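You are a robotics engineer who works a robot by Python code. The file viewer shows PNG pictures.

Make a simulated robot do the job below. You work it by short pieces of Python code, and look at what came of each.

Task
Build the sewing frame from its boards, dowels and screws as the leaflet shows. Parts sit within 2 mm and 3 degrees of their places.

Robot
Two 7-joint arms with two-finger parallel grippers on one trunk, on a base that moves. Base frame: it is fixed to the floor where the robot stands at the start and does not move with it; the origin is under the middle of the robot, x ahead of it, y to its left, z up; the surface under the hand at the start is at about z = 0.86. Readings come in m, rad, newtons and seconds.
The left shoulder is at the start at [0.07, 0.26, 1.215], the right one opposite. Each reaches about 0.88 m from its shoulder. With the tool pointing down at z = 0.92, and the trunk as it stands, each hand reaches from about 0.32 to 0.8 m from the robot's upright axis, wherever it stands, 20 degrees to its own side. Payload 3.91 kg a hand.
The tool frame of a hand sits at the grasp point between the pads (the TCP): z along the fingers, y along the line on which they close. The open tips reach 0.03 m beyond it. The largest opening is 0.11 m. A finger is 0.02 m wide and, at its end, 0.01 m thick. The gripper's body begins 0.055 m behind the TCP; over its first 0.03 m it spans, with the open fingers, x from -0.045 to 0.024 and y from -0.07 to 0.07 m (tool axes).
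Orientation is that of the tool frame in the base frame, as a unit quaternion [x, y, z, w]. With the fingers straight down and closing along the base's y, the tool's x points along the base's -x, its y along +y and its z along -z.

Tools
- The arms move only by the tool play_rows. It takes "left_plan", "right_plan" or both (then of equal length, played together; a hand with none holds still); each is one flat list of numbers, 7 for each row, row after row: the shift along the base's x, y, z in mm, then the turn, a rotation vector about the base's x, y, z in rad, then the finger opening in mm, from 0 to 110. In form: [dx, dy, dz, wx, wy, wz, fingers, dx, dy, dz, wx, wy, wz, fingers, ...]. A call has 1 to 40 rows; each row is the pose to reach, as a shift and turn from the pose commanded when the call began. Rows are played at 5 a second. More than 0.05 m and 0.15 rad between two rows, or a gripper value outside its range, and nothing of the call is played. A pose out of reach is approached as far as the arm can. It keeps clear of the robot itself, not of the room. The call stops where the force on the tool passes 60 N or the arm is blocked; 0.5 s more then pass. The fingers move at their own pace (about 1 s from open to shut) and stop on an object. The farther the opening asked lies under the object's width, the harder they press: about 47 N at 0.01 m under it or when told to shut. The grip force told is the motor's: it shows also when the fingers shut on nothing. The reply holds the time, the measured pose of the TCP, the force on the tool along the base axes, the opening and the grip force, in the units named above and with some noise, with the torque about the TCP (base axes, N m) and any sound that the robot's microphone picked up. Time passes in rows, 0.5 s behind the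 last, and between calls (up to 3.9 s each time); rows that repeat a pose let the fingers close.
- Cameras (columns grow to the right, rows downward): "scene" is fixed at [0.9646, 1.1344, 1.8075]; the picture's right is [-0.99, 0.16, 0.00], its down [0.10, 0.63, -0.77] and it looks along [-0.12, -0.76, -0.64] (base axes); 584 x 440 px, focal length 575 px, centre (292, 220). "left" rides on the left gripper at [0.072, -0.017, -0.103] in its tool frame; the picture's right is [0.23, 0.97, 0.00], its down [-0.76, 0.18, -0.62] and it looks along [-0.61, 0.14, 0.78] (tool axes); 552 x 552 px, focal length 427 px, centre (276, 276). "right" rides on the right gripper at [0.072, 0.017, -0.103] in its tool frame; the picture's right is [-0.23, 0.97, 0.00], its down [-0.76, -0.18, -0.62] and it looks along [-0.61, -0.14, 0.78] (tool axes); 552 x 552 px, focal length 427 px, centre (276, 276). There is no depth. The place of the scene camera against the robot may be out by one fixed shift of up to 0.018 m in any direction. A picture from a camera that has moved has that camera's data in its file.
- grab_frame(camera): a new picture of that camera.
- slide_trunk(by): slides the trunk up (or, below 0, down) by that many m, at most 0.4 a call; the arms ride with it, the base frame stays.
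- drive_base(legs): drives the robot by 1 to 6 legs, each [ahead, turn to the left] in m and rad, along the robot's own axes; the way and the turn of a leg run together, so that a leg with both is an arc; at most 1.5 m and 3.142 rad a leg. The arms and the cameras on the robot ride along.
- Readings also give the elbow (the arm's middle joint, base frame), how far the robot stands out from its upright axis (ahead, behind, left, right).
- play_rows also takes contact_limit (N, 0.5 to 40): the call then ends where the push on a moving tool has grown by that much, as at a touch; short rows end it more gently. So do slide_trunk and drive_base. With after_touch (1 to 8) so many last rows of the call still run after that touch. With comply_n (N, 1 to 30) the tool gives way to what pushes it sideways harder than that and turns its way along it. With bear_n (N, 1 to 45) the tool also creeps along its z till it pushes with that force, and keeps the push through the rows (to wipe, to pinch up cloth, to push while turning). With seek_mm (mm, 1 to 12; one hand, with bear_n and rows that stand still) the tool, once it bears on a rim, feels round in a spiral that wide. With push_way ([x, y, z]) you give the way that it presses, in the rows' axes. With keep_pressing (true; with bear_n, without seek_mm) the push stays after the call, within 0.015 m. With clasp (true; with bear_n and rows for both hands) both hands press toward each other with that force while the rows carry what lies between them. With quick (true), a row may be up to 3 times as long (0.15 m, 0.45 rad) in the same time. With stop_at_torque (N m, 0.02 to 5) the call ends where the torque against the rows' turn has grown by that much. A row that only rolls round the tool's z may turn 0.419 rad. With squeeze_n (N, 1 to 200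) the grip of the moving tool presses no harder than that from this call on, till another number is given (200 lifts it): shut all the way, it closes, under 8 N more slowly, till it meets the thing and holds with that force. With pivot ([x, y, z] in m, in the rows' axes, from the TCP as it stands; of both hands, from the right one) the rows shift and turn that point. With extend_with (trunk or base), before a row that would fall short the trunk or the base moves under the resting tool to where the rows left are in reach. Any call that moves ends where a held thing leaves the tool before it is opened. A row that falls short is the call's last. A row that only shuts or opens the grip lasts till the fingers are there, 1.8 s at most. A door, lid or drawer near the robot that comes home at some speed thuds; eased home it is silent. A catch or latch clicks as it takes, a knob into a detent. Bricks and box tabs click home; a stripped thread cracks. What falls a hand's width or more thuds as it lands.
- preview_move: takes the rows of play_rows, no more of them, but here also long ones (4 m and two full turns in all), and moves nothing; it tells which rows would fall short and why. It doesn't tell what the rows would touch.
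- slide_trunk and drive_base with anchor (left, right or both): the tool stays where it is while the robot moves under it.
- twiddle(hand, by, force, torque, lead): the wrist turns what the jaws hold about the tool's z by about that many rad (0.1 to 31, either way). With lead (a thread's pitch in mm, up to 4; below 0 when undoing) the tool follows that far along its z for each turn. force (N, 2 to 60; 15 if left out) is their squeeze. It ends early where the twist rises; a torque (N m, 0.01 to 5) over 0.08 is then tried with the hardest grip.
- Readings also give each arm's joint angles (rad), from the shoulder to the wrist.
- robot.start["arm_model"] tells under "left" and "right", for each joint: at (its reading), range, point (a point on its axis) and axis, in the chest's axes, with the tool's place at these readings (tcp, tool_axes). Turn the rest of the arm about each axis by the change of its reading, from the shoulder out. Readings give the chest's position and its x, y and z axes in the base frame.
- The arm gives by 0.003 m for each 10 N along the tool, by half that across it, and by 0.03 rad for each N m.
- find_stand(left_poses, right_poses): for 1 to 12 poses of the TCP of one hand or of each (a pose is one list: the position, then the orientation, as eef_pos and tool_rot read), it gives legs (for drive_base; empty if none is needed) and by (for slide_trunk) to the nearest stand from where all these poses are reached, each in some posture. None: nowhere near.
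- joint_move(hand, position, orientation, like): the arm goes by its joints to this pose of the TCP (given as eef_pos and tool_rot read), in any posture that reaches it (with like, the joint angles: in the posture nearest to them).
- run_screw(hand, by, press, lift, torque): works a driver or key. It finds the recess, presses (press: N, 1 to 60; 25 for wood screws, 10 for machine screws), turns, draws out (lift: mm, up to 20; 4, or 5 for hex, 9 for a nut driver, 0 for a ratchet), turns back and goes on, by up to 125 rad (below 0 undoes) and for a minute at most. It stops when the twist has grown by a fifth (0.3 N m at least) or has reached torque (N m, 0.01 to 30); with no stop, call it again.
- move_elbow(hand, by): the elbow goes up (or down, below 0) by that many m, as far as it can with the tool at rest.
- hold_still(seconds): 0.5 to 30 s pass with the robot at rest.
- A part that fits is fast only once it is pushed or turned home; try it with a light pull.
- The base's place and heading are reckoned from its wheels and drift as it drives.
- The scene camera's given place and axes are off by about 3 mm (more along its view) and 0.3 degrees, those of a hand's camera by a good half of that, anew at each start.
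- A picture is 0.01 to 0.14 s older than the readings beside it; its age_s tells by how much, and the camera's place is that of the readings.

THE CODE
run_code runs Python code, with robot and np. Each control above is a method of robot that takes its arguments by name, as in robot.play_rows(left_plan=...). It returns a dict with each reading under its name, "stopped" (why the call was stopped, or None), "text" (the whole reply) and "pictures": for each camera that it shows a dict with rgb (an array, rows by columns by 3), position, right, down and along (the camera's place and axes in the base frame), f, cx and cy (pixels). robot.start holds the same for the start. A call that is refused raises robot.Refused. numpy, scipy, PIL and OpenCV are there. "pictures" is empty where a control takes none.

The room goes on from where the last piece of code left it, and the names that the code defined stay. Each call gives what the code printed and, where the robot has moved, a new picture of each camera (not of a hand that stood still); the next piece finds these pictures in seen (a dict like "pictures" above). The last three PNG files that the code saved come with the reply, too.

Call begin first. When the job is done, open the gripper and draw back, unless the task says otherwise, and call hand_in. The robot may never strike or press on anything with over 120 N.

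Request:
begin()

```text
The code runs in /workdir/runs/start0.
t: 0.0
left_eef_pos: [0.3157, 0.0288, 1.12]
left_tool_rot: [-0.001, 1.0, 0.0, 0.0]
left_force: [-0.6, -0.6, 0.9]
left_wrist_torque: [0.01, 0.0, 0.01]
left_finger_gap: 0.1099
left_grasp_force: 0.1
left_joint angles: [2.403, 0.065, -1.796, 2.274, -0.876, 0.518, -2.41]
left_elbow: [0.3294, 0.2534, 1.4899]
right_eef_pos: [0.4102, -0.3306, 1.1098]
right_tool_rot: [0.0, 1.0, 0.0, 0.0]
right_force: [0.4, 0.0, 0.2]
right_wrist_torque: [-0.02, 0.03, -0.01]
right_finger_gap: 0.1101
right_grasp_force: 0.2
right_joint angles: [-0.464, 2.513, 0.497, 2.246, -0.876, 0.496, 2.892]
right_elbow: [0.2378, -0.471, 1.4833]
trunk travel left (down, up): [-0.725, 0.215]
robot x, y, heading: [0.0007, 0.0021, 0.002]
stands out: [0.459, 0.284, 0.332, 0.55]
chest position: [-0.0003, -0.0003, 1.2158]
chest axes: [[1.0, 0.0, -0.0001], [0.0, 1.0, 0.0001], [0.0001, -0.0001, 1.0]]
at 0 s; pictures: scene, right, left
```

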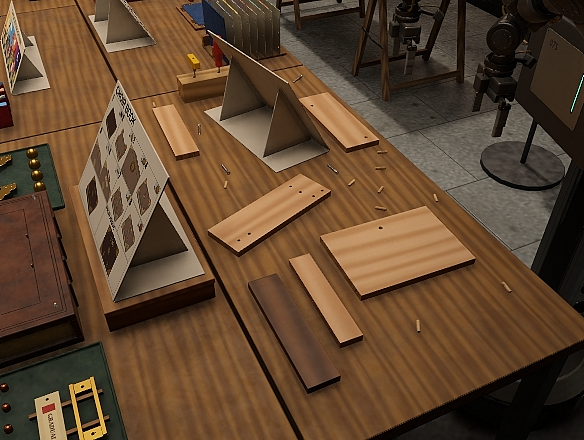

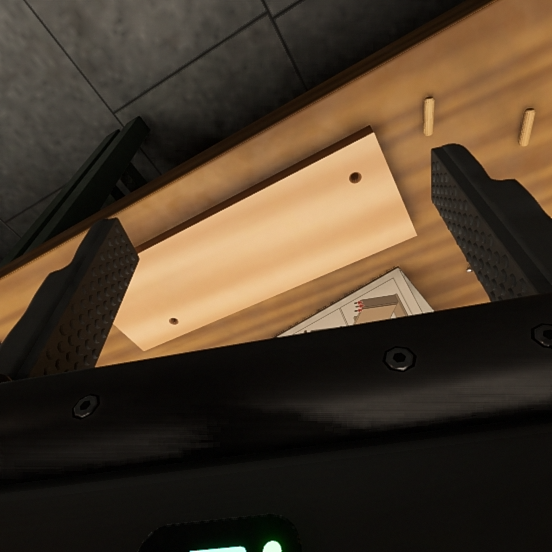

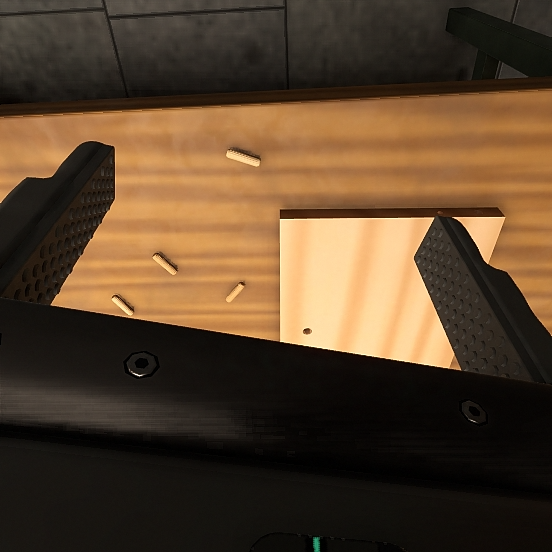

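```python
import numpy as np, cv2, os
from PIL import Image
print(robot.start.keys())
print(robot.start['arm_model'])
for k,v in robot.start['pictures'].items():
    print(k,{a:b for a,b in v.items() if a!='rgb'})
im=robot.start['pictures']['scene']['rgb']
Image.fromarray(im).resize((584*3,440*3),Image.LANCZOS).save('scene0.png')
print([m for m in dir(robot) if not m.startswith('_')])
print(os.getcwd())
```

```text
dict_keys(['stopped', 'text', 't', 'left_eef_pos', 'left_tool_rot', 'left_force', 'left_wrist_torque', 'left_finger_gap', 'left_grasp_force', 'left_joint angles', 'left_elbow', 'right_eef_pos', 'right_tool_rot', 'right_force', 'right_wrist_torque', 'right_finger_gap', 'right_grasp_force', 'right_joint angles', 'right_elbow', 'trunk travel left (down, up)', 'robot x, y, heading', 'stands out', 'chest position', 'chest axes', 'pictures', 'arm_model'])
{'left': {'at': [2.40297, 0.06405, -1.79647, 2.27329, -0.87546, 0.51854, -2.4096], 'range': [[-1.15192, 2.96706], [-0.40143, 2.56563], [-2.56563, 2.56563], [0.03491, 2.51327], [-1.46608, 1.46608], [-2.00713, 2.00713], [-3.00197, 3.00197]], 'point': [[0.0698, 0.188, 0.0001], [0.0698, 0.2603, 0.0], [0.1461, 0.2676, 0.0838], [0.3305, 0.2545, 0.276], [0.2866, 0.0546, 0.1623], [0.3152, 0.0289, 0.095], [0.3152, 0.0289, 0.04]], 'axis': [[0.0, -1.0, 0.0001], [-0.7394, 0.0001, 0.6732], [-0.6718, -0.0642, -0.7379], [0.711, 0.2232, -0.6668], [-0.6468, 0.5795, -0.4958], [0.6672, 0.7448, 0.0001], [-0.0002, 0.0001, 1.0]], 'slides': [False, False, False, False, False, False, False], 'tcp': [0.3152, 0.0289, -0.095], 'tool_axes': [[-1.0, -0.0016, -0.0002], [-0.0016, 1.0, -0.0001], [0.0002, -0.0001, -1.0]]}, 'right': {'at': [-0.46496, 2.51275, 0.49812, 2.24624, -0.87616, 0.4948, 2.89201], 'range': [[-1.15192, 2.96706], [-0.40143, 2.56563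], [-2.56563, 2.56563], [0.03491, 2.51327], [-1.46608, 1.46608], [-2.00713, 2.00713], [-3.00197, 3.00197]], 'point': [[0.0698, -0.1876, 0.0001], [0.0698, -0.26, 0.0001], [0.111, -0.3267, 0.0822], [0.2352, -0.4705, 0.2693], [0.3741, -0.322, 0.1533], [0.4098, -0.3311, 0.0851], [0.4098, -0.3311, 0.0301]], 'axis': [[0.0, -1.0, 0.0001], [-0.8939, 0.0001, 0.4482], [0.3625, -0.5881, 0.723], [-0.1954, 0.7105, 0.676], [0.8526, -0.2174, 0.4751], [0.2472, 0.969, -0.0001], [0.0002, -0.0002, -1.0]], 'slides': [False, False, False, False, False, False, False], 'tcp': [0.4099, -0.3311, -0.1049], 'tool_axes': [[-1.0, 0.0002, -0.0002], [0.0002, 1.0, -0.0002], [0.0002, -0.0002, -1.0]]}}
scene {'position': array([0.9646, 1.1344, 1.8075]), 'right': array([-0.9869,  0.1616,  0.    ]), 'down': array([ 0.1035,  0.6322, -0.7679]), 'along': array([-0.1241, -0.7578, -0.6406]), 'f': 574.7, 'cx': 292.0, 'cy': 220.0, 'age_s': 0.048}
right {'position': array([ 0.3379, -0.3144,  1.2128]), 'right': array([2.266e-01, 9.740e-01, 4.000e-04]), 'down': array([ 0.7614, -0.1774,  0.6234]), 'along': array([ 0.6073, -0.141 , -0.7818]), 'f': 427.0, 'cx': 276.0, 'cy': 276.0, 'age_s': 0.027}
left {'position': array([0.2435, 0.0122, 1.2236]), 'right': array([-0.2289,  0.9735,  0.0015]), 'down': array([0.7615, 0.1781, 0.6233]), 'along': array([ 0.6064,  0.1438, -0.7821]), 'f': 427.0, 'cx': 276.0, 'cy': 276.0, 'age_s': 0.034}
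['Refused', 'start']
/workdir/runs/start0
at 0 s; pictures: scene0.png
```

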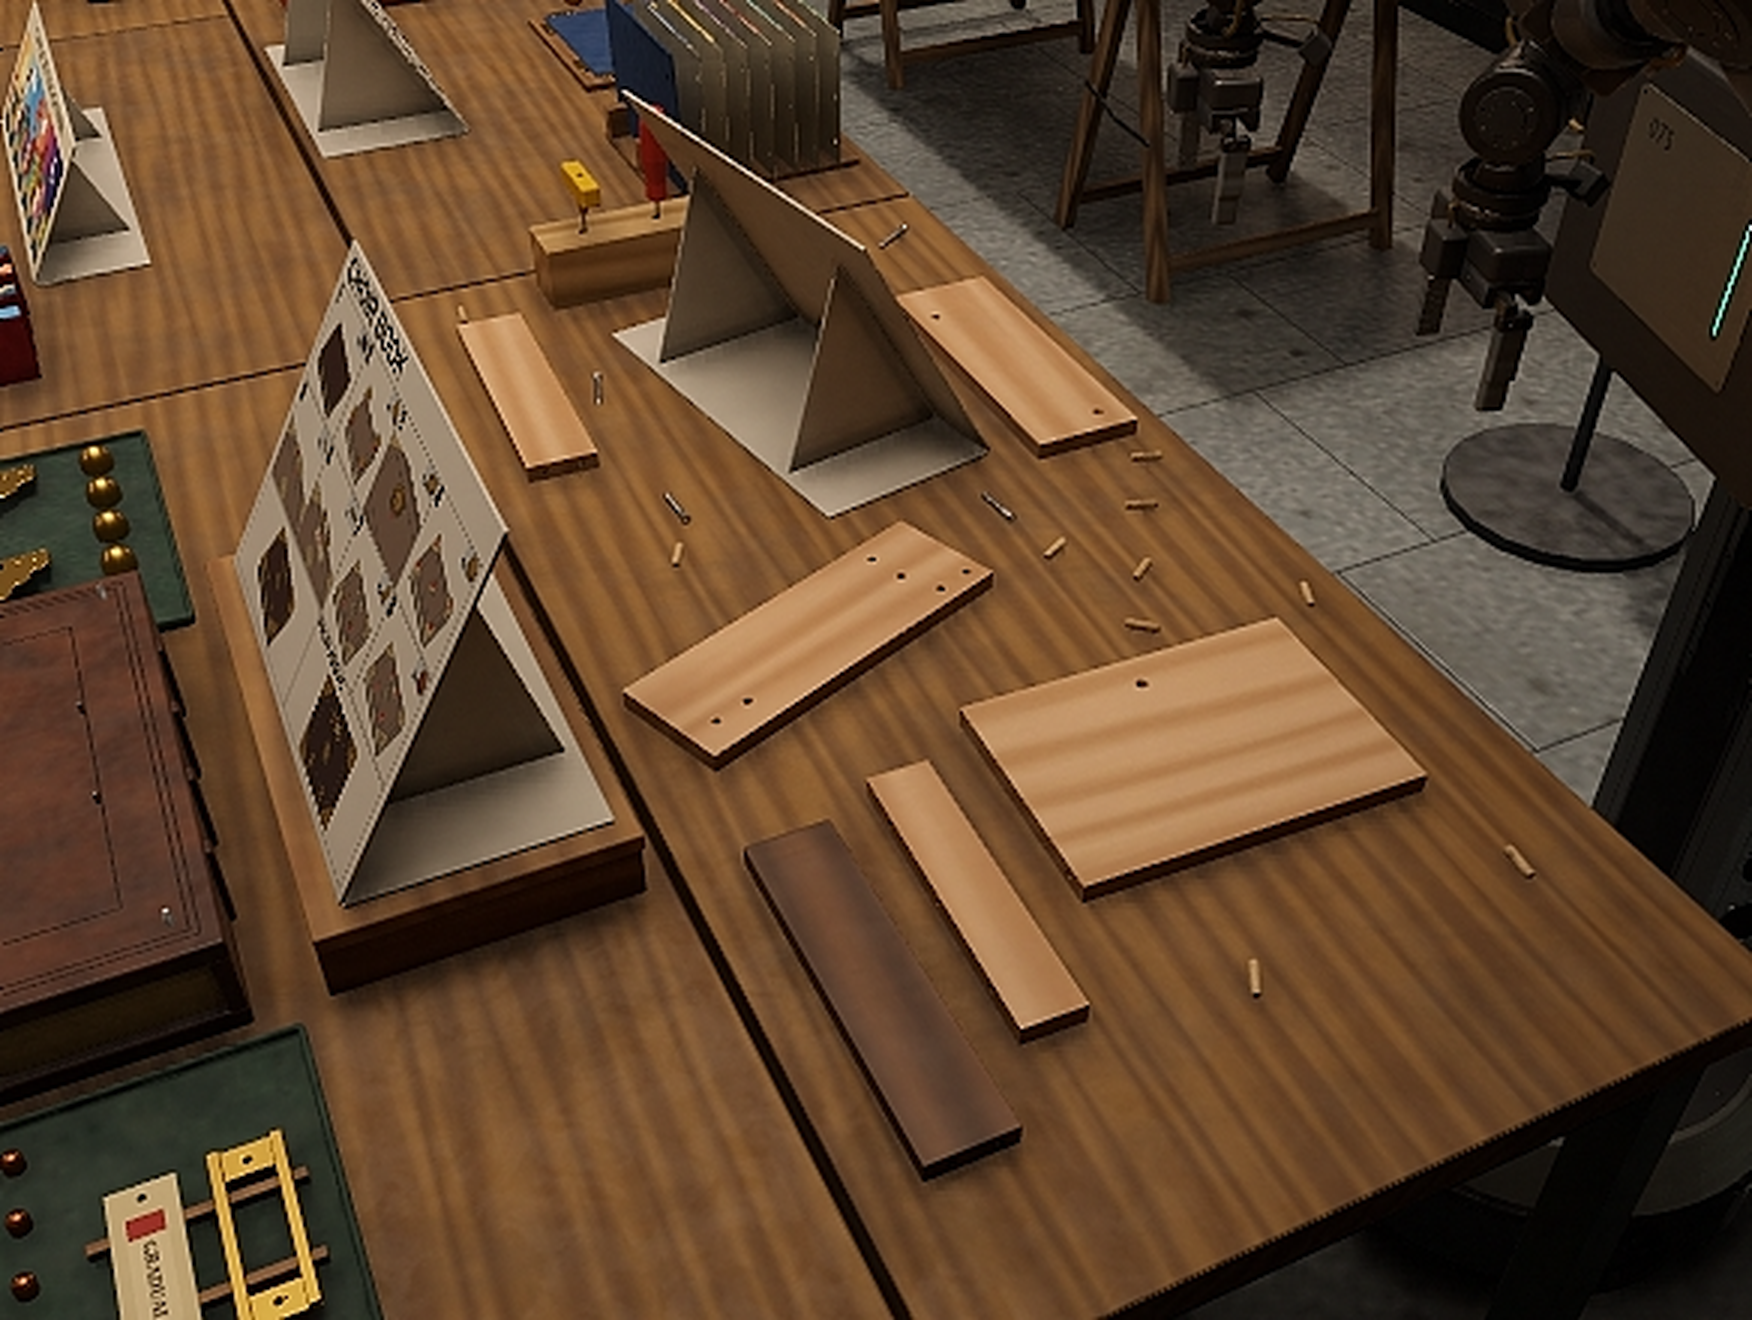

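```python
from scipy.spatial.transform import Rotation as Rot
np.set_printoptions(precision=4,suppress=True,linewidth=160)
def ray(p,u,v):
    d=np.array(p['along'])+np.array(p['right'])*(u-p['cx'])/p['f']+np.array(p['down'])*(v-p['cy'])/p['f']
    return np.array(p['position']),d/np.linalg.norm(d)
def bp(p,u,v,z=0.86):
    o,d=ray(p,u,v); return o+d*(z-o[2])/d[2]
def proj(p,X):
    X=np.asarray(X,float); d=X-np.array(p['position'])
    a=d@np.array(p['along'])
    return np.stack([p['cx']+p['f']*(d@np.array(p['right']))/a, p['cy']+p['f']*(d@np.array(p['down']))/a],-1)
S=robot.start['pictures']['scene']
pts={'base':[(961,710),(1277,618),(1427,778),(1085,887)],'sideA':[(624,692),(903,521),(992,572),(716,757)],'sideB':[(897,296),(980,277),(1137,420),(1040,445)],
'rail1':[(867,778),(927,761),(1089,1005),(1023,1030)],'dark':[(745,847),(829,820),(1021,1128),(924,1167)],'rail2':[(458,324),(520,313),(598,453),(529,467)]}
for k,v in pts.items():
    P=np.array([bp(S,u/3,w/3,0.875) for u,w in v]); print(k,P[:,:2].round(3).tolist(),np.linalg.norm(P-np.roll(P,1,0),axis=1).round(3))
for k,v in {'leaf':[(613,332),(832,516),(988,452)],'tableedge':[(905,195),(1750,960),(1100,1318),(905,1318),(390,300)],'dowels':[(1145,456),(1141,505),(1055,547),(1143,568),(1142,625),(1307,592),(1519,860),(1255,977),(678,553),(463,314)],'screws':[(893,237),(598,387),(678,508),(997,506)],'block':[(553,308),(535,280)]}.items():
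    print(k,[bp(S,u/3,w/3,0.862)[:2].round(3).tolist() for u,w in v])
```

```text
base [[0.726, 0.105], [0.431, 0.031], [0.383, 0.243], [0.675, 0.311]] [0.212 0.304 0.217 0.3  ]
sideA [[0.996, 0.038], [0.726, -0.165], [0.661, -0.074], [0.928, 0.129]] [0.113 0.338 0.112 0.335]
sideB [[0.657, -0.599], [0.555, -0.628], [0.462, -0.301], [0.569, -0.271]] [0.339 0.106 0.341 0.112]
rail1 [[0.814, 0.172], [0.764, 0.161], [0.7, 0.417], [0.749, 0.43]] [0.266 0.051 0.264 0.051]
dark [[0.916, 0.231], [0.85, 0.213], [0.768, 0.506], [0.834, 0.524]] [0.304 0.068 0.304 0.069]
rail2 [[1.145, -0.613], [1.078, -0.628], [1.003, -0.328], [1.07, -0.313]] [0.309 0.069 0.309 0.069]
leaf [[0.978, -0.592], [0.788, -0.202], [0.618, -0.287]]
tableedge [[0.597, -0.884], [0.224, 0.443], [0.749, 0.633], [0.862, 0.614], [1.225, -0.707]]
dowels [[0.465, -0.254], [0.493, -0.172], [0.591, -0.119], [0.519, -0.074], [0.543, 0.006], [0.384, -0.016], [0.342, 0.326], [0.575, 0.401], [0.937, -0.166], [1.143, -0.66]]
screws [[0.632, -0.771], [0.999, -0.476], [0.932, -0.239], [0.63, -0.193]]
block [[1.042, -0.658], [1.061, -0.729]]
at 0 s; pictures: none, as the robot has not moved
```

```python
import time, pickle
ST={'r':robot.start}
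def upd(r):
    ST['r']=r; return r
def P(h): return np.array(ST['r'][h+'_eef_pos'],float)
def Q(h): return Rot.from_quat(ST['r'][h+'_tool_rot'])
def GAP(h): return ST['r'][h+'_finger_gap']
def F(h): return np.array(ST['r'][h+'_force'])
GR={'left':110.,'right':110.}
DOWN=Rot.from_quat([0,1,0,0])
def Rz(a): return Rot.from_euler('z',a,degrees=True)
def Rx(a): return Rot.from_euler('x',a,degrees=True)
def Ry(a): return Rot.from_euler('y',a,degrees=True)
def down(yaw): return Rz(yaw)*DOWN
def axes(x=None,y=None,z=None):
    n=lambda v:np.array(v,float)/np.linalg.norm(v)
    z=n(z)
    if y is not None:
        y=np.array(y,float); y=n(y-z*(y@z)); x=np.cross(y,z)
    else:
        x=np.array(x,float); x=n(x-z*(x@z)); y=np.cross(z,x)
    return Rot.from_matrix(np.stack([x,y,z],1))
def mkrows(h,pos=None,R=None,g=None,step=0.04,astep=0.13,n=None,hold=0):
    p0,R0=P(h),Q(h)
    dp=np.zeros(3) if pos is None else np.array(pos,float)-p0
    w=np.zeros(3) if R is None else (R*R0.inv()).as_rotvec()
    if n is None: n=max(1,int(np.ceil(np.linalg.norm(dp)/step)),int(np.ceil(np.linalg.norm(w)/astep)))
    g=GR[h] if g is None else g
    rows=[list(dp*1000*i/n)+list(w*i/n)+[g] for i in range(1,n+1)]
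    rows+= [rows[-1]]*hold
    return rows
def flat(rows): return [float(x) for r in rows for x in r]
def brief(h):
    r=ST['r']; m=Q(h).as_matrix()
    print(h,'t',r['t'],'p',P(h),'z',m[:,2].round(3),'y',m[:,1].round(3),'F',r[h+'_force'],'gap',r[h+'_finger_gap'],'gf',r[h+'_grasp_force'],'stop',r['stopped'])
def pv(h,pos,R):
    rows=mkrows(h,pos,R)
    r=robot.preview_move(**{h+'_plan':flat(rows[:40])}); print(r['text'])
CAMOFF={'left':np.array([0.072,-0.017,-0.103]),'right':np.array([0.072,0.017,-0.103])}
def save(p,name,s=2):
    im=p['rgb']; Image.fromarray(im).resize((int(im.shape[1]*s),int(im.shape[0]*s)),Image.LANCZOS).save(name)
for uv in [(623,92),(865,247)]:
    print([bp(S,uv[0]/3,uv[1]/3,z).round(3) for z in (1.0,1.05,1.1,1.15)])
r=robot.hold_still(seconds=0.5); print(r['text']); print({k:v for k,v in r.items() if k not in('text',)})
upd(r)
```

```text
[array([ 0.937, -0.928,  1.   ]), array([ 0.938, -0.8  ,  1.05 ]), array([ 0.94 , -0.672,  1.1  ]), array([ 0.942, -0.545,  1.15 ])]
[array([ 0.712, -0.475,  1.   ]), array([ 0.728, -0.376,  1.05 ]), array([ 0.744, -0.276,  1.1  ]), array([ 0.759, -0.176,  1.15 ])]
t: 0.5
left_eef_pos: [0.3158, 0.0288, 1.1201]
left_tool_rot: [-0.001, 1.0, 0.0, 0.0]
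left_force: [-0.6, -0.3, 0.6]
left_mean force: [-0.06, 0.02, 0.03]
left_wrist_torque: [0.01, 0.05, 0.0]
left_finger_gap: 0.1099
left_grasp_force: 0.0
left_joint angles: [2.403, 0.065, -1.796, 2.272, -0.876, 0.518, -2.409]
left_elbow: [0.3294, 0.2534, 1.4899]
right_eef_pos: [0.4102, -0.3306, 1.1099]
right_tool_rot: [0.0, 1.0, 0.0, 0.0]
right_force: [1.0, -0.7, 1.1]
right_mean force: [0.22, -0.07, 0.21]
right_wrist_torque: [0.02, 0.0, -0.03]
right_finger_gap: 0.1101
right_grasp_force: 0.0
right_joint angles: [-0.464, 2.513, 0.497, 2.246, -0.876, 0.494, 2.892]
right_elbow: [0.2378, -0.471, 1.4833]
trunk travel left (down, up): [-0.725, 0.215]
robot x, y, heading: [0.0007, 0.0021, 0.002]
stands out: [0.459, 0.284, 0.332, 0.55]
chest position: [-0.0003, -0.0003, 1.2158]
chest axes: [[1.0, 0.0, -0.0001], [0.0, 1.0, 0.0001], [0.0001, -0.0001, 1.0]]
{'stopped': None, 't': 0.5, 'left_eef_pos': [0.3158, 0.0288, 1.1201], 'left_tool_rot': [-0.001, 1.0, 0.0, 0.0], 'left_force': [-0.6, -0.3, 0.6], 'left_mean force': [-0.06, 0.02, 0.03], 'left_wrist_torque': [0.01, 0.05, 0.0], 'left_finger_gap': 0.1099, 'left_grasp_force': 0.0, 'left_joint angles': [2.403, 0.065, -1.796, 2.272, -0.876, 0.518, -2.409], 'left_elbow': [0.3294, 0.2534, 1.4899], 'right_eef_pos': [0.4102, -0.3306, 1.1099], 'right_tool_rot': [0.0, 1.0, 0.0, 0.0], 'right_force': [1.0, -0.7, 1.1], 'right_mean force': [0.22, -0.07, 0.21], 'right_wrist_torque': [0.02, 0.0, -0.03], 'right_finger_gap': 0.1101, 'right_grasp_force': 0.0, 'right_joint angles': [-0.464, 2.513, 0.497, 2.246, -0.876, 0.494, 2.892], 'right_elbow': [0.2378, -0.471, 1.4833], 'trunk travel left (down, up)': [-0.725, 0.215], 'robot x, y, heading': [0.0007, 0.0021, 0.002], 'stands out': [0.459, 0.284, 0.332, 0.55], 'chest position': [-0.0003, -0.0003, 1.2158],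 'chest axes': [[1.0, 0.0, -0.0001], [0.0, 1.0, 0.0001], [0.0001, -0.0001, 1.0]], 'pictures': {}}
at 1 s; pictures: scene
```

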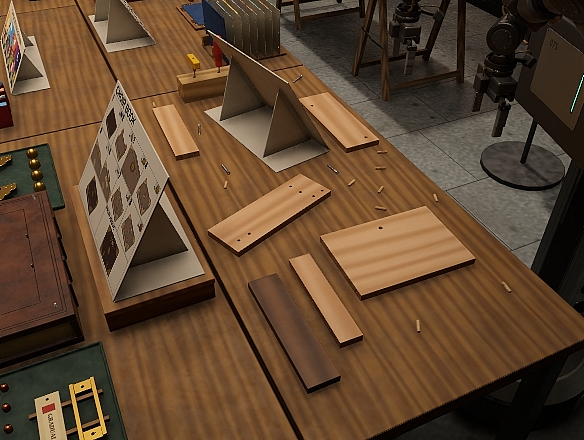

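```python
def mv(h,pos=None,R=None,g=None,step=0.04,astep=0.13,n=None,hold=0,quiet=False,**kw):
    rows=mkrows(h,pos,R,g,step,astep,n,hold)
    assert len(rows)<=40,len(rows)
    r=upd(getattr(robot,'play_rows')(**{h+'_plan':flat(rows)},**kw))
    if g is not None: GR[h]=g
    if not quiet or r['stopped']: brief(h)
    if pos is not None and np.linalg.norm(P(h)-pos)>0.004 and 'contact_limit' not in kw: print('!! short by',(P(h)-pos).round(4), r['text'][:300] if r['stopped'] else '')
    return r
# camera axes in tool frame
CAM={}
for h in('left','right'):
    p=robot.start['pictures'][h]; Rt=Rot.from_quat(robot.start[h+'_tool_rot'])
    CAM[h]=Rt.inv().apply(np.array([p['right'],p['down'],p['along']])).T
    print(h,CAM[h].T, Rt.inv().apply(p['position']-np.array(robot.start[h+'_eef_pos'])))
def lookpose(h,campos,target,xhint,uv=(276,170)):
    # tool pose so that target is seen at uv; xhint: wanted direction of tool x
    dc=np.array([(uv[0]-276)/427,(uv[1]-276)/427,1.]); dt=CAM[h]@dc; dt/=np.linalg.norm(dt)
    dw=np.array(target,float)-campos; dw/=np.linalg.norm(dw)
    R,_=Rot.align_vectors([dw,xhint],[dt,[1,0,0]],weights=[1000,1])
    return np.array(campos)-R.apply(CAMOFF[h]),R
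pos,R=lookpose('right',np.array([0.46,-0.63,1.19]),[0.78,-0.47,0.985],[-0.6,-0.4,-0.6])
print(pos,R.as_matrix().T)
pv('right',pos,R)
```

```text
left [[ 0.227   0.974  -0.0015]
 [-0.7619  0.1766 -0.6233]
 [-0.6067  0.1426  0.7821]] [ 0.0722 -0.0165 -0.1036]
right [[-0.2266  0.974  -0.0004]
 [-0.7614 -0.1774 -0.6234]
 [-0.6073 -0.141   0.7818]] [ 0.0723  0.0162 -0.103 ]
[ 0.569  -0.5798  1.149 ] [[-0.6778 -0.4427 -0.587 ]
 [-0.5439  0.8391 -0.0048]
 [ 0.4947  0.3161 -0.8095]]
every row is in reach
at 1 s; pictures: scene
```

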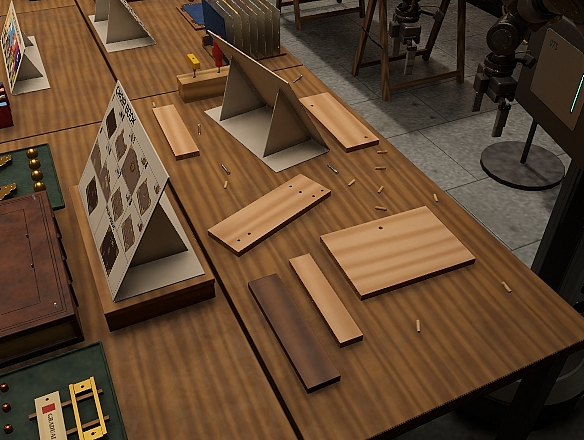

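```python
r=mv('right',pos,R)
print(r['pictures'].keys())
p=r['pictures']['right']
Image.fromarray(p['rgb'][::-1,::-1]).resize((1656,1656),Image.LANCZOS).save('a.png')
```

```text
right t 2.8 p [ 0.5677 -0.5769  1.1509] z [ 0.493  0.315 -0.811] y [-0.543  0.84  -0.004] F [0.3, 0.2, 0.0] gap 0.1101 gf 0.2 stop None
dict_keys([])
Traceback (most recent call last):
  File "code5", line 4, in <module>
    p=r['pictures']['right']
      ~~~~~~~~~~~~~^^^^^^^^^
KeyError: 'right'
at 3 s; pictures: scene, right
```

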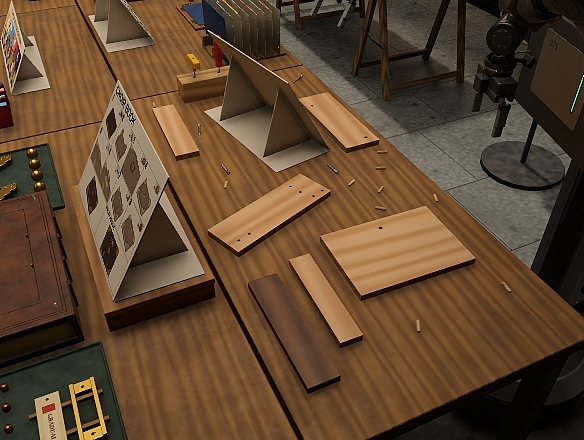

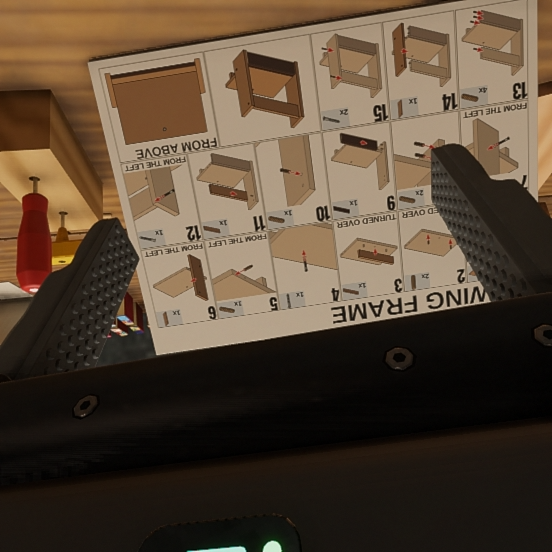

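```python
def grab(c):
    r=robot.grab_frame(camera=c); return r['pictures'][c]
def tri(obs):
    A=np.zeros((3,3)); b=np.zeros(3); rs=[]
    for p,u,v in obs:
        o,d=ray(p,u,v); M=np.eye(3)-np.outer(d,d); A+=M; b+=M@o; rs.append((o,M))
    X=np.linalg.solve(A,b)
    return X,[round(float(np.linalg.norm(M@(X-o))*1000),2) for o,M in rs]
p=grab('right'); L0=p
print(bp(p,88,59,0.862), bp(p,380,15,0.862))
print(tri([(p,155,355),(S,623/3,92/3)]))
Image.fromarray(p['rgb'][::-1,::-1]).resize((1656,1656),Image.LANCZOS).crop((0,500,1656,1656)).save('a.png')
```

```text
[ 0.813  -0.6283  0.862 ] [ 0.6951 -0.3791  0.862 ]
(array([ 0.9403, -0.568 ,  1.1328]), [7.59, 7.59])
at 3 s; pictures: a.png
```

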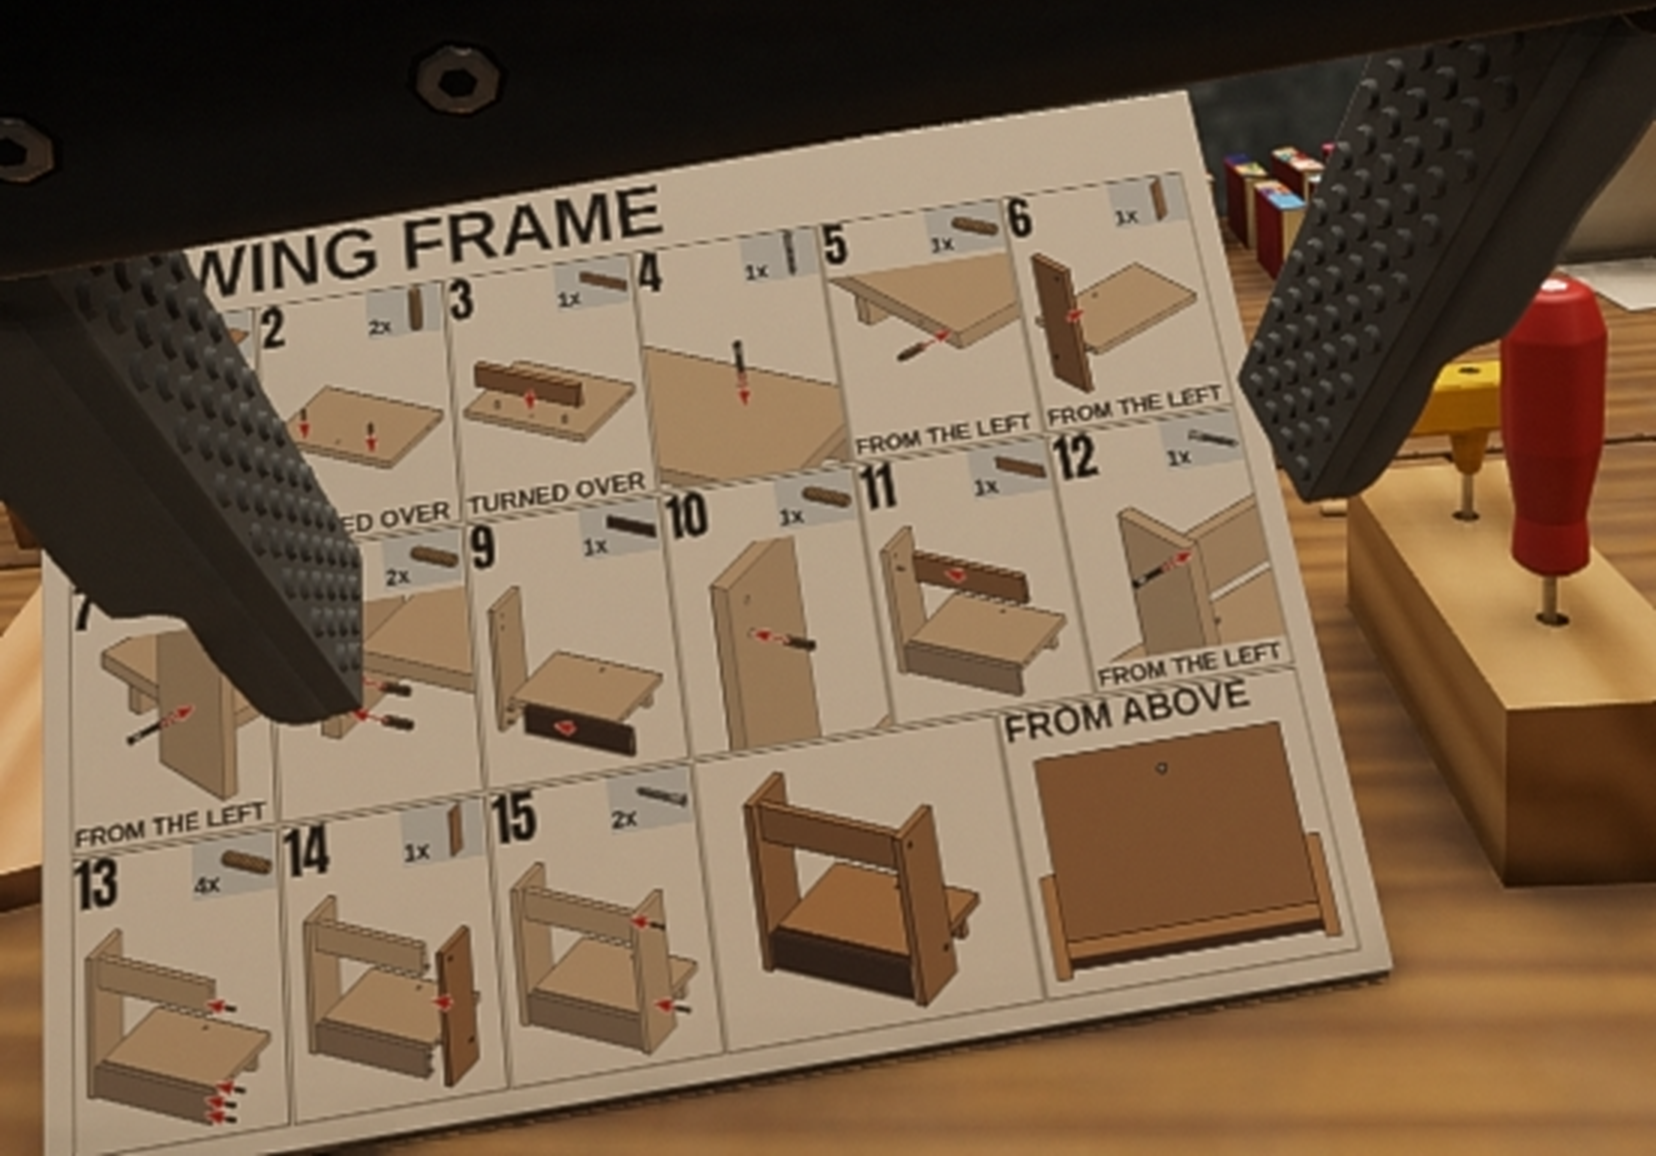

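```python
BR=np.array([0.813,-0.628,0.862]); ul=np.array([-0.428,0.904,0]); ul/=np.linalg.norm(ul)
up=np.array([0.9403,-0.568,1.1328])-BR; up-=ul*(up@ul); Hh=np.linalg.norm(up); up/=Hh
nl=np.cross(up,ul); print(Hh,nl)
if nl[0]>0: nl=-nl
LS={}
def rect(p,O,ex,ey,w,h,res):
    # image: x along ex, y along ey from O
    xs=np.arange(int(w/res))*res; ys=np.arange(int(h/res))*res
    X=O[None,None]+xs[None,:,None]*ex+ys[:,None,None]*ey
    uv=proj(p,X).astype(np.float32)
    return cv2.remap(p['rgb'],uv[...,0]-0.5,uv[...,1]-0.5,cv2.INTER_CUBIC)
for a,b in [(0.33,0.21),(0.2,0.21),(0.07,0.21),(0.07,0.08),(0.2,0.08),(0.33,0.08)]:
    T=BR+ul*a+up*b
    pos,R=lookpose('right',T+nl*0.225,T,-up,uv=(276,165))
    tips=[pos+R.apply([0,s*0.06,0.03]) for s in(-1,1)]
    d=min((t-BR)@nl for t in tips); print(a,b,round(d,3),pos)
    assert d>0.04
    mv('right',pos,R,hold=1)
    LS[a,b]=grab('right')
def lv(k,w=0.19,h=0.17):
    a,b=k
    return rect(LS[k],BR+ul*(a+w/2)+up*(b+h/2),-ul,-up,w,h,0.00016)
for i,k in enumerate([(0.33,0.21),(0.2,0.21),(0.07,0.21)]): Image.fromarray(lv(k)).save(f'l{i}.png')
```

```text
0.30518497717371845 [-0.802  -0.3797  0.4611]
0.33 0.21 0.068 [ 0.6916 -0.3277  1.1169]
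right t 5.2 p [ 0.6917 -0.332   1.1139] z [ 0.522  0.361 -0.773] y [-0.485  0.871  0.078] F [0.0, -0.4, 0.1] gap 0.1101 gf 0.1 stop None
!! short by [ 0.0001 -0.0043 -0.003 ] 
0.2 0.21 0.068 [ 0.7473 -0.4451  1.1169]
right t 6.5 p [ 0.7493 -0.4452  1.1198] z [ 0.531  0.357 -0.769] y [-0.481  0.874  0.074] F [0.1, 0.5, -0.6] gap 0.1101 gf 0.1 stop None
0.07 0.21 0.068 [ 0.8029 -0.5626  1.1169]
right t 7.5 p [ 0.7672 -0.4852  1.1203] z [ 0.532  0.361 -0.766] y [-0.481  0.873  0.078] F [0.7, 0.7, 0.4] gap 0.1101 gf 0.0 stop None
!! short by [-0.0357  0.0774  0.0034] 
0.07 0.08 0.068 [ 0.7487 -0.5883  1.0016]
right t 8.1 p [ 0.7673 -0.4878  1.1168] z [ 0.531  0.36  -0.767] y [-0.48   0.874  0.078] F [0.3, -0.2, 0.0] gap 0.1101 gf 0.1 stop None
!! short by [0.0186 0.1005 0.1152] 
0.2 0.08 0.068 [ 0.6931 -0.4708  1.0016]
right t 9.8 p [ 0.6936 -0.4691  1.0011] z [ 0.524  0.362 -0.771] y [-0.484  0.871  0.08 ] F [-0.2, 0.0, -0.1] gap 0.1101 gf 0.0 stop None
0.33 0.08 0.068 [ 0.6375 -0.3533  1.0016]
right t 11.4 p [ 0.634  -0.354   0.9997] z [ 0.529  0.358 -0.769] y [-0.48   0.874  0.077] F [-0.3, 0.2, 0.3] gap 0.1101 gf 0.1 stop None
at 11 s; pictures: scene, right, l0.png, l1.png, l2.png
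```

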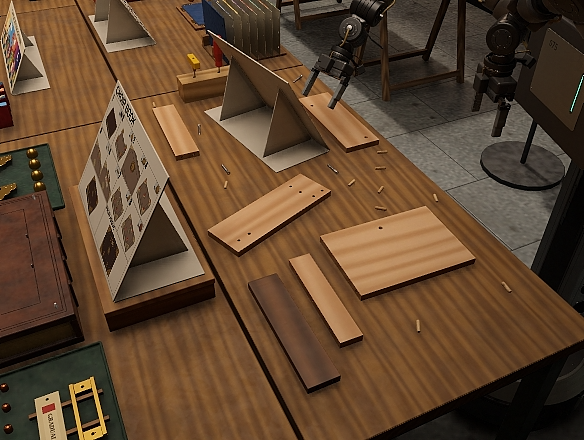

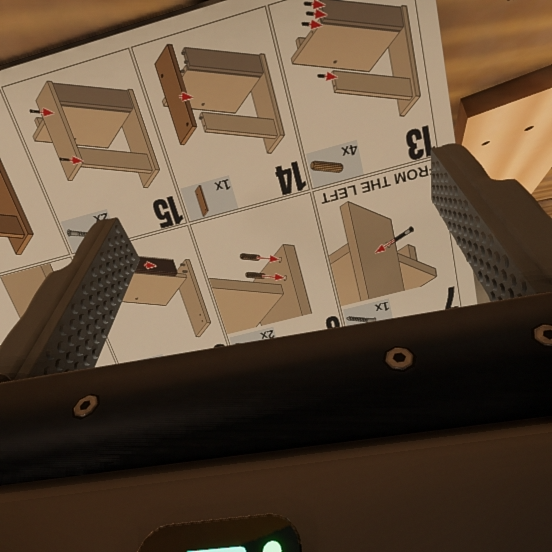

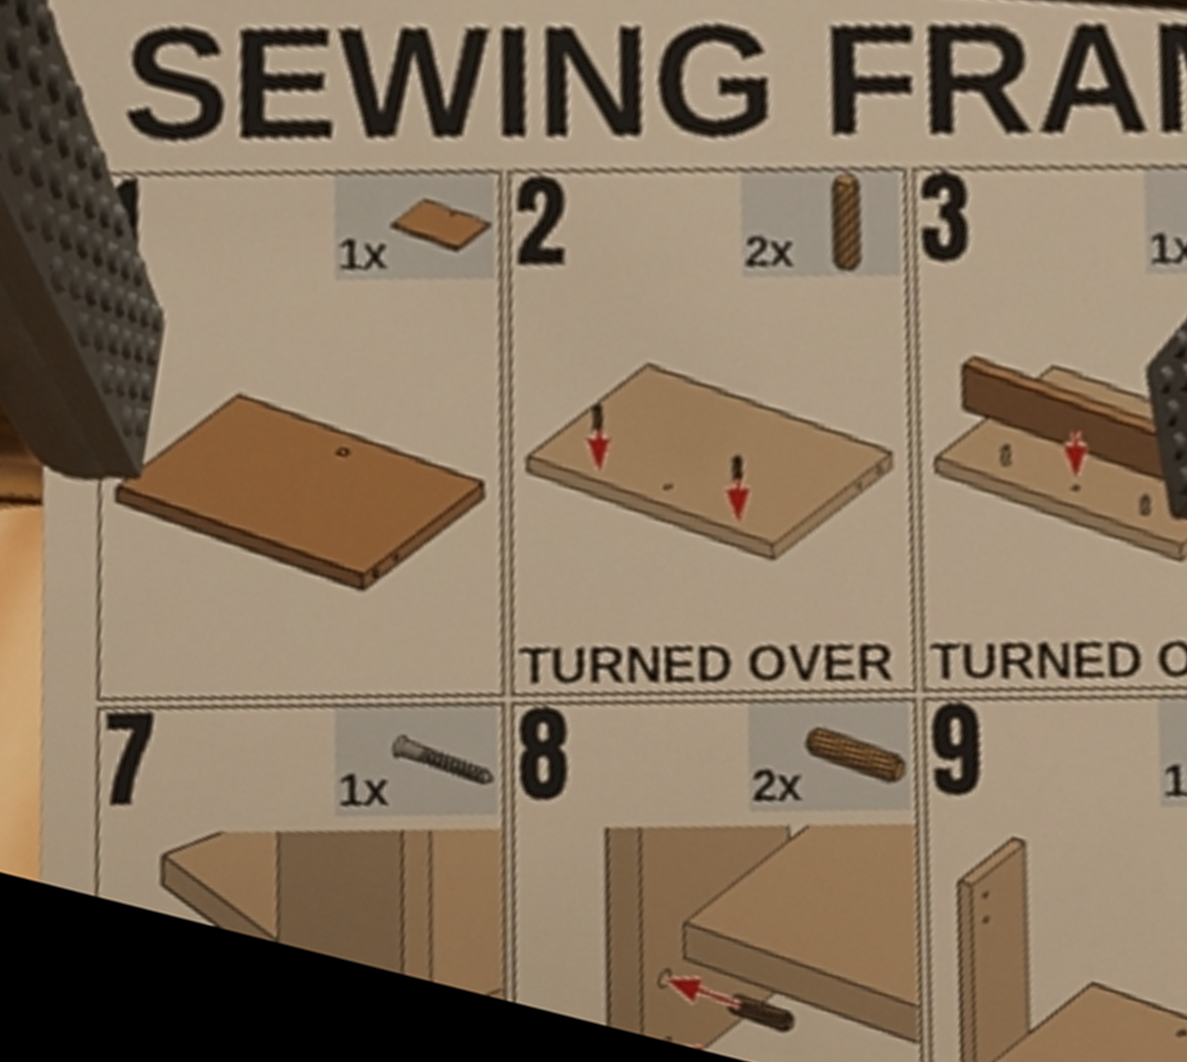

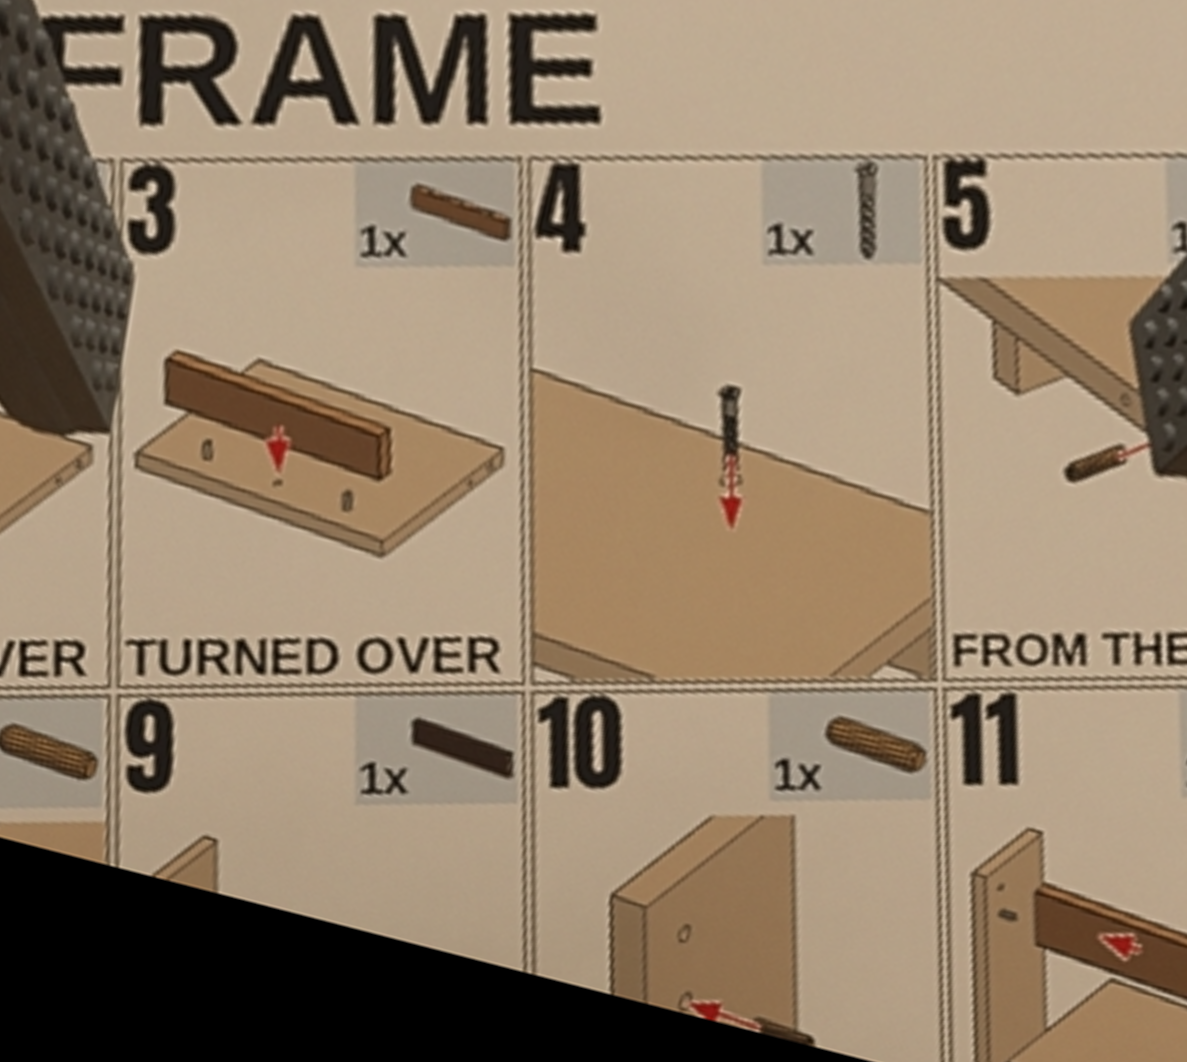

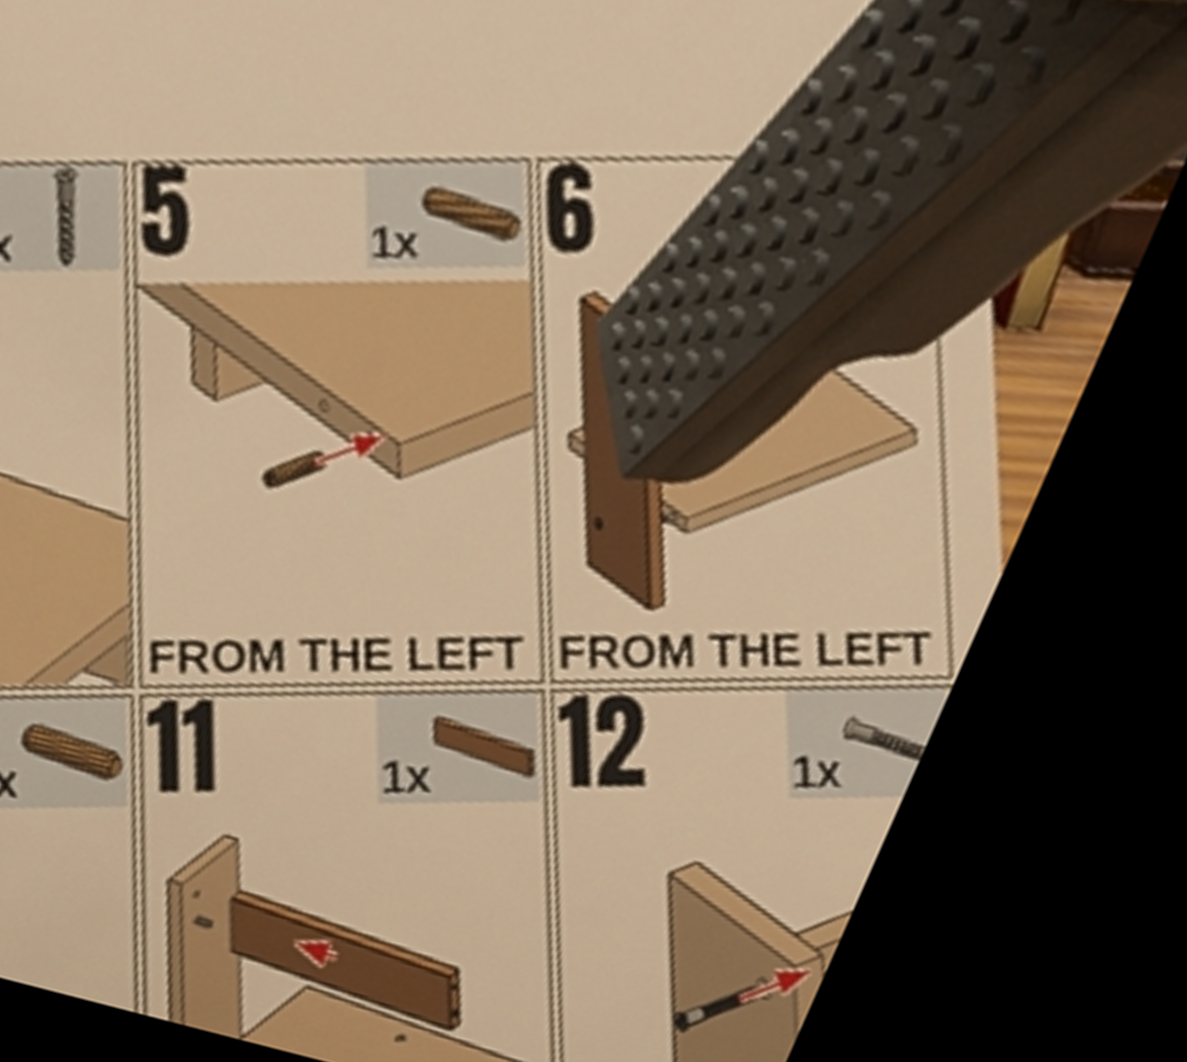

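```python
def shot(a,b,ca=None,dist=0.225):
    T=BR+ul*a+up*b; C=BR+ul*(a if ca is None else ca)+up*b+nl*dist
    pos,R=lookpose('right',C,T,-up,uv=(276,165))
    tips=[pos+R.apply([0,s*0.06,0.03]) for s in(-1,1)]
    d=min((t-BR)@nl for t in tips); assert d>0.04
    mv('right',pos,R,hold=2)
    LS[a,b]=grab('right')
shot(0.32,0.14); shot(0.2,0.14); shot(0.07,0.17,0.17,0.22); shot(0.08,0.06,0.14,0.22)
for i,k in enumerate([(0.32,0.14),(0.2,0.14),(0.07,0.17)]): Image.fromarray(lv(k)).save(f'l{i}.png')
```

```text
right t 12.6 p [ 0.6668 -0.3522  1.0578] z [ 0.529  0.358 -0.769] y [-0.48   0.874  0.077] F [-0.1, -0.5, -0.3] gap 0.1101 gf 0.1 stop None
right t 14.1 p [ 0.7166 -0.4616  1.0572] z [ 0.523  0.363 -0.771] y [-0.488  0.87   0.079] F [0.0, 0.2, 0.4] gap 0.1101 gf 0.1 stop None
right t 15.6 p [ 0.7612 -0.5253  1.084 ] z [ 0.66  -0.003 -0.751] y [-0.127  0.985 -0.116] F [-0.4, 1.1, -0.2] gap 0.1101 gf 0.0 stop None
!! short by [ 0.0031  0.0041 -0.0015] 
right t 17.5 p [ 0.7303 -0.553   1.0016] z [ 0.63   0.104 -0.77 ] y [-0.234  0.97  -0.06 ] F [0.2, 0.1, -0.2] gap 0.1101 gf 0.1 stop None
!! short by [0.0069 0.0057 0.0173]
at 18 s; pictures: scene, right, l0.png, l1.png, l2.png
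```

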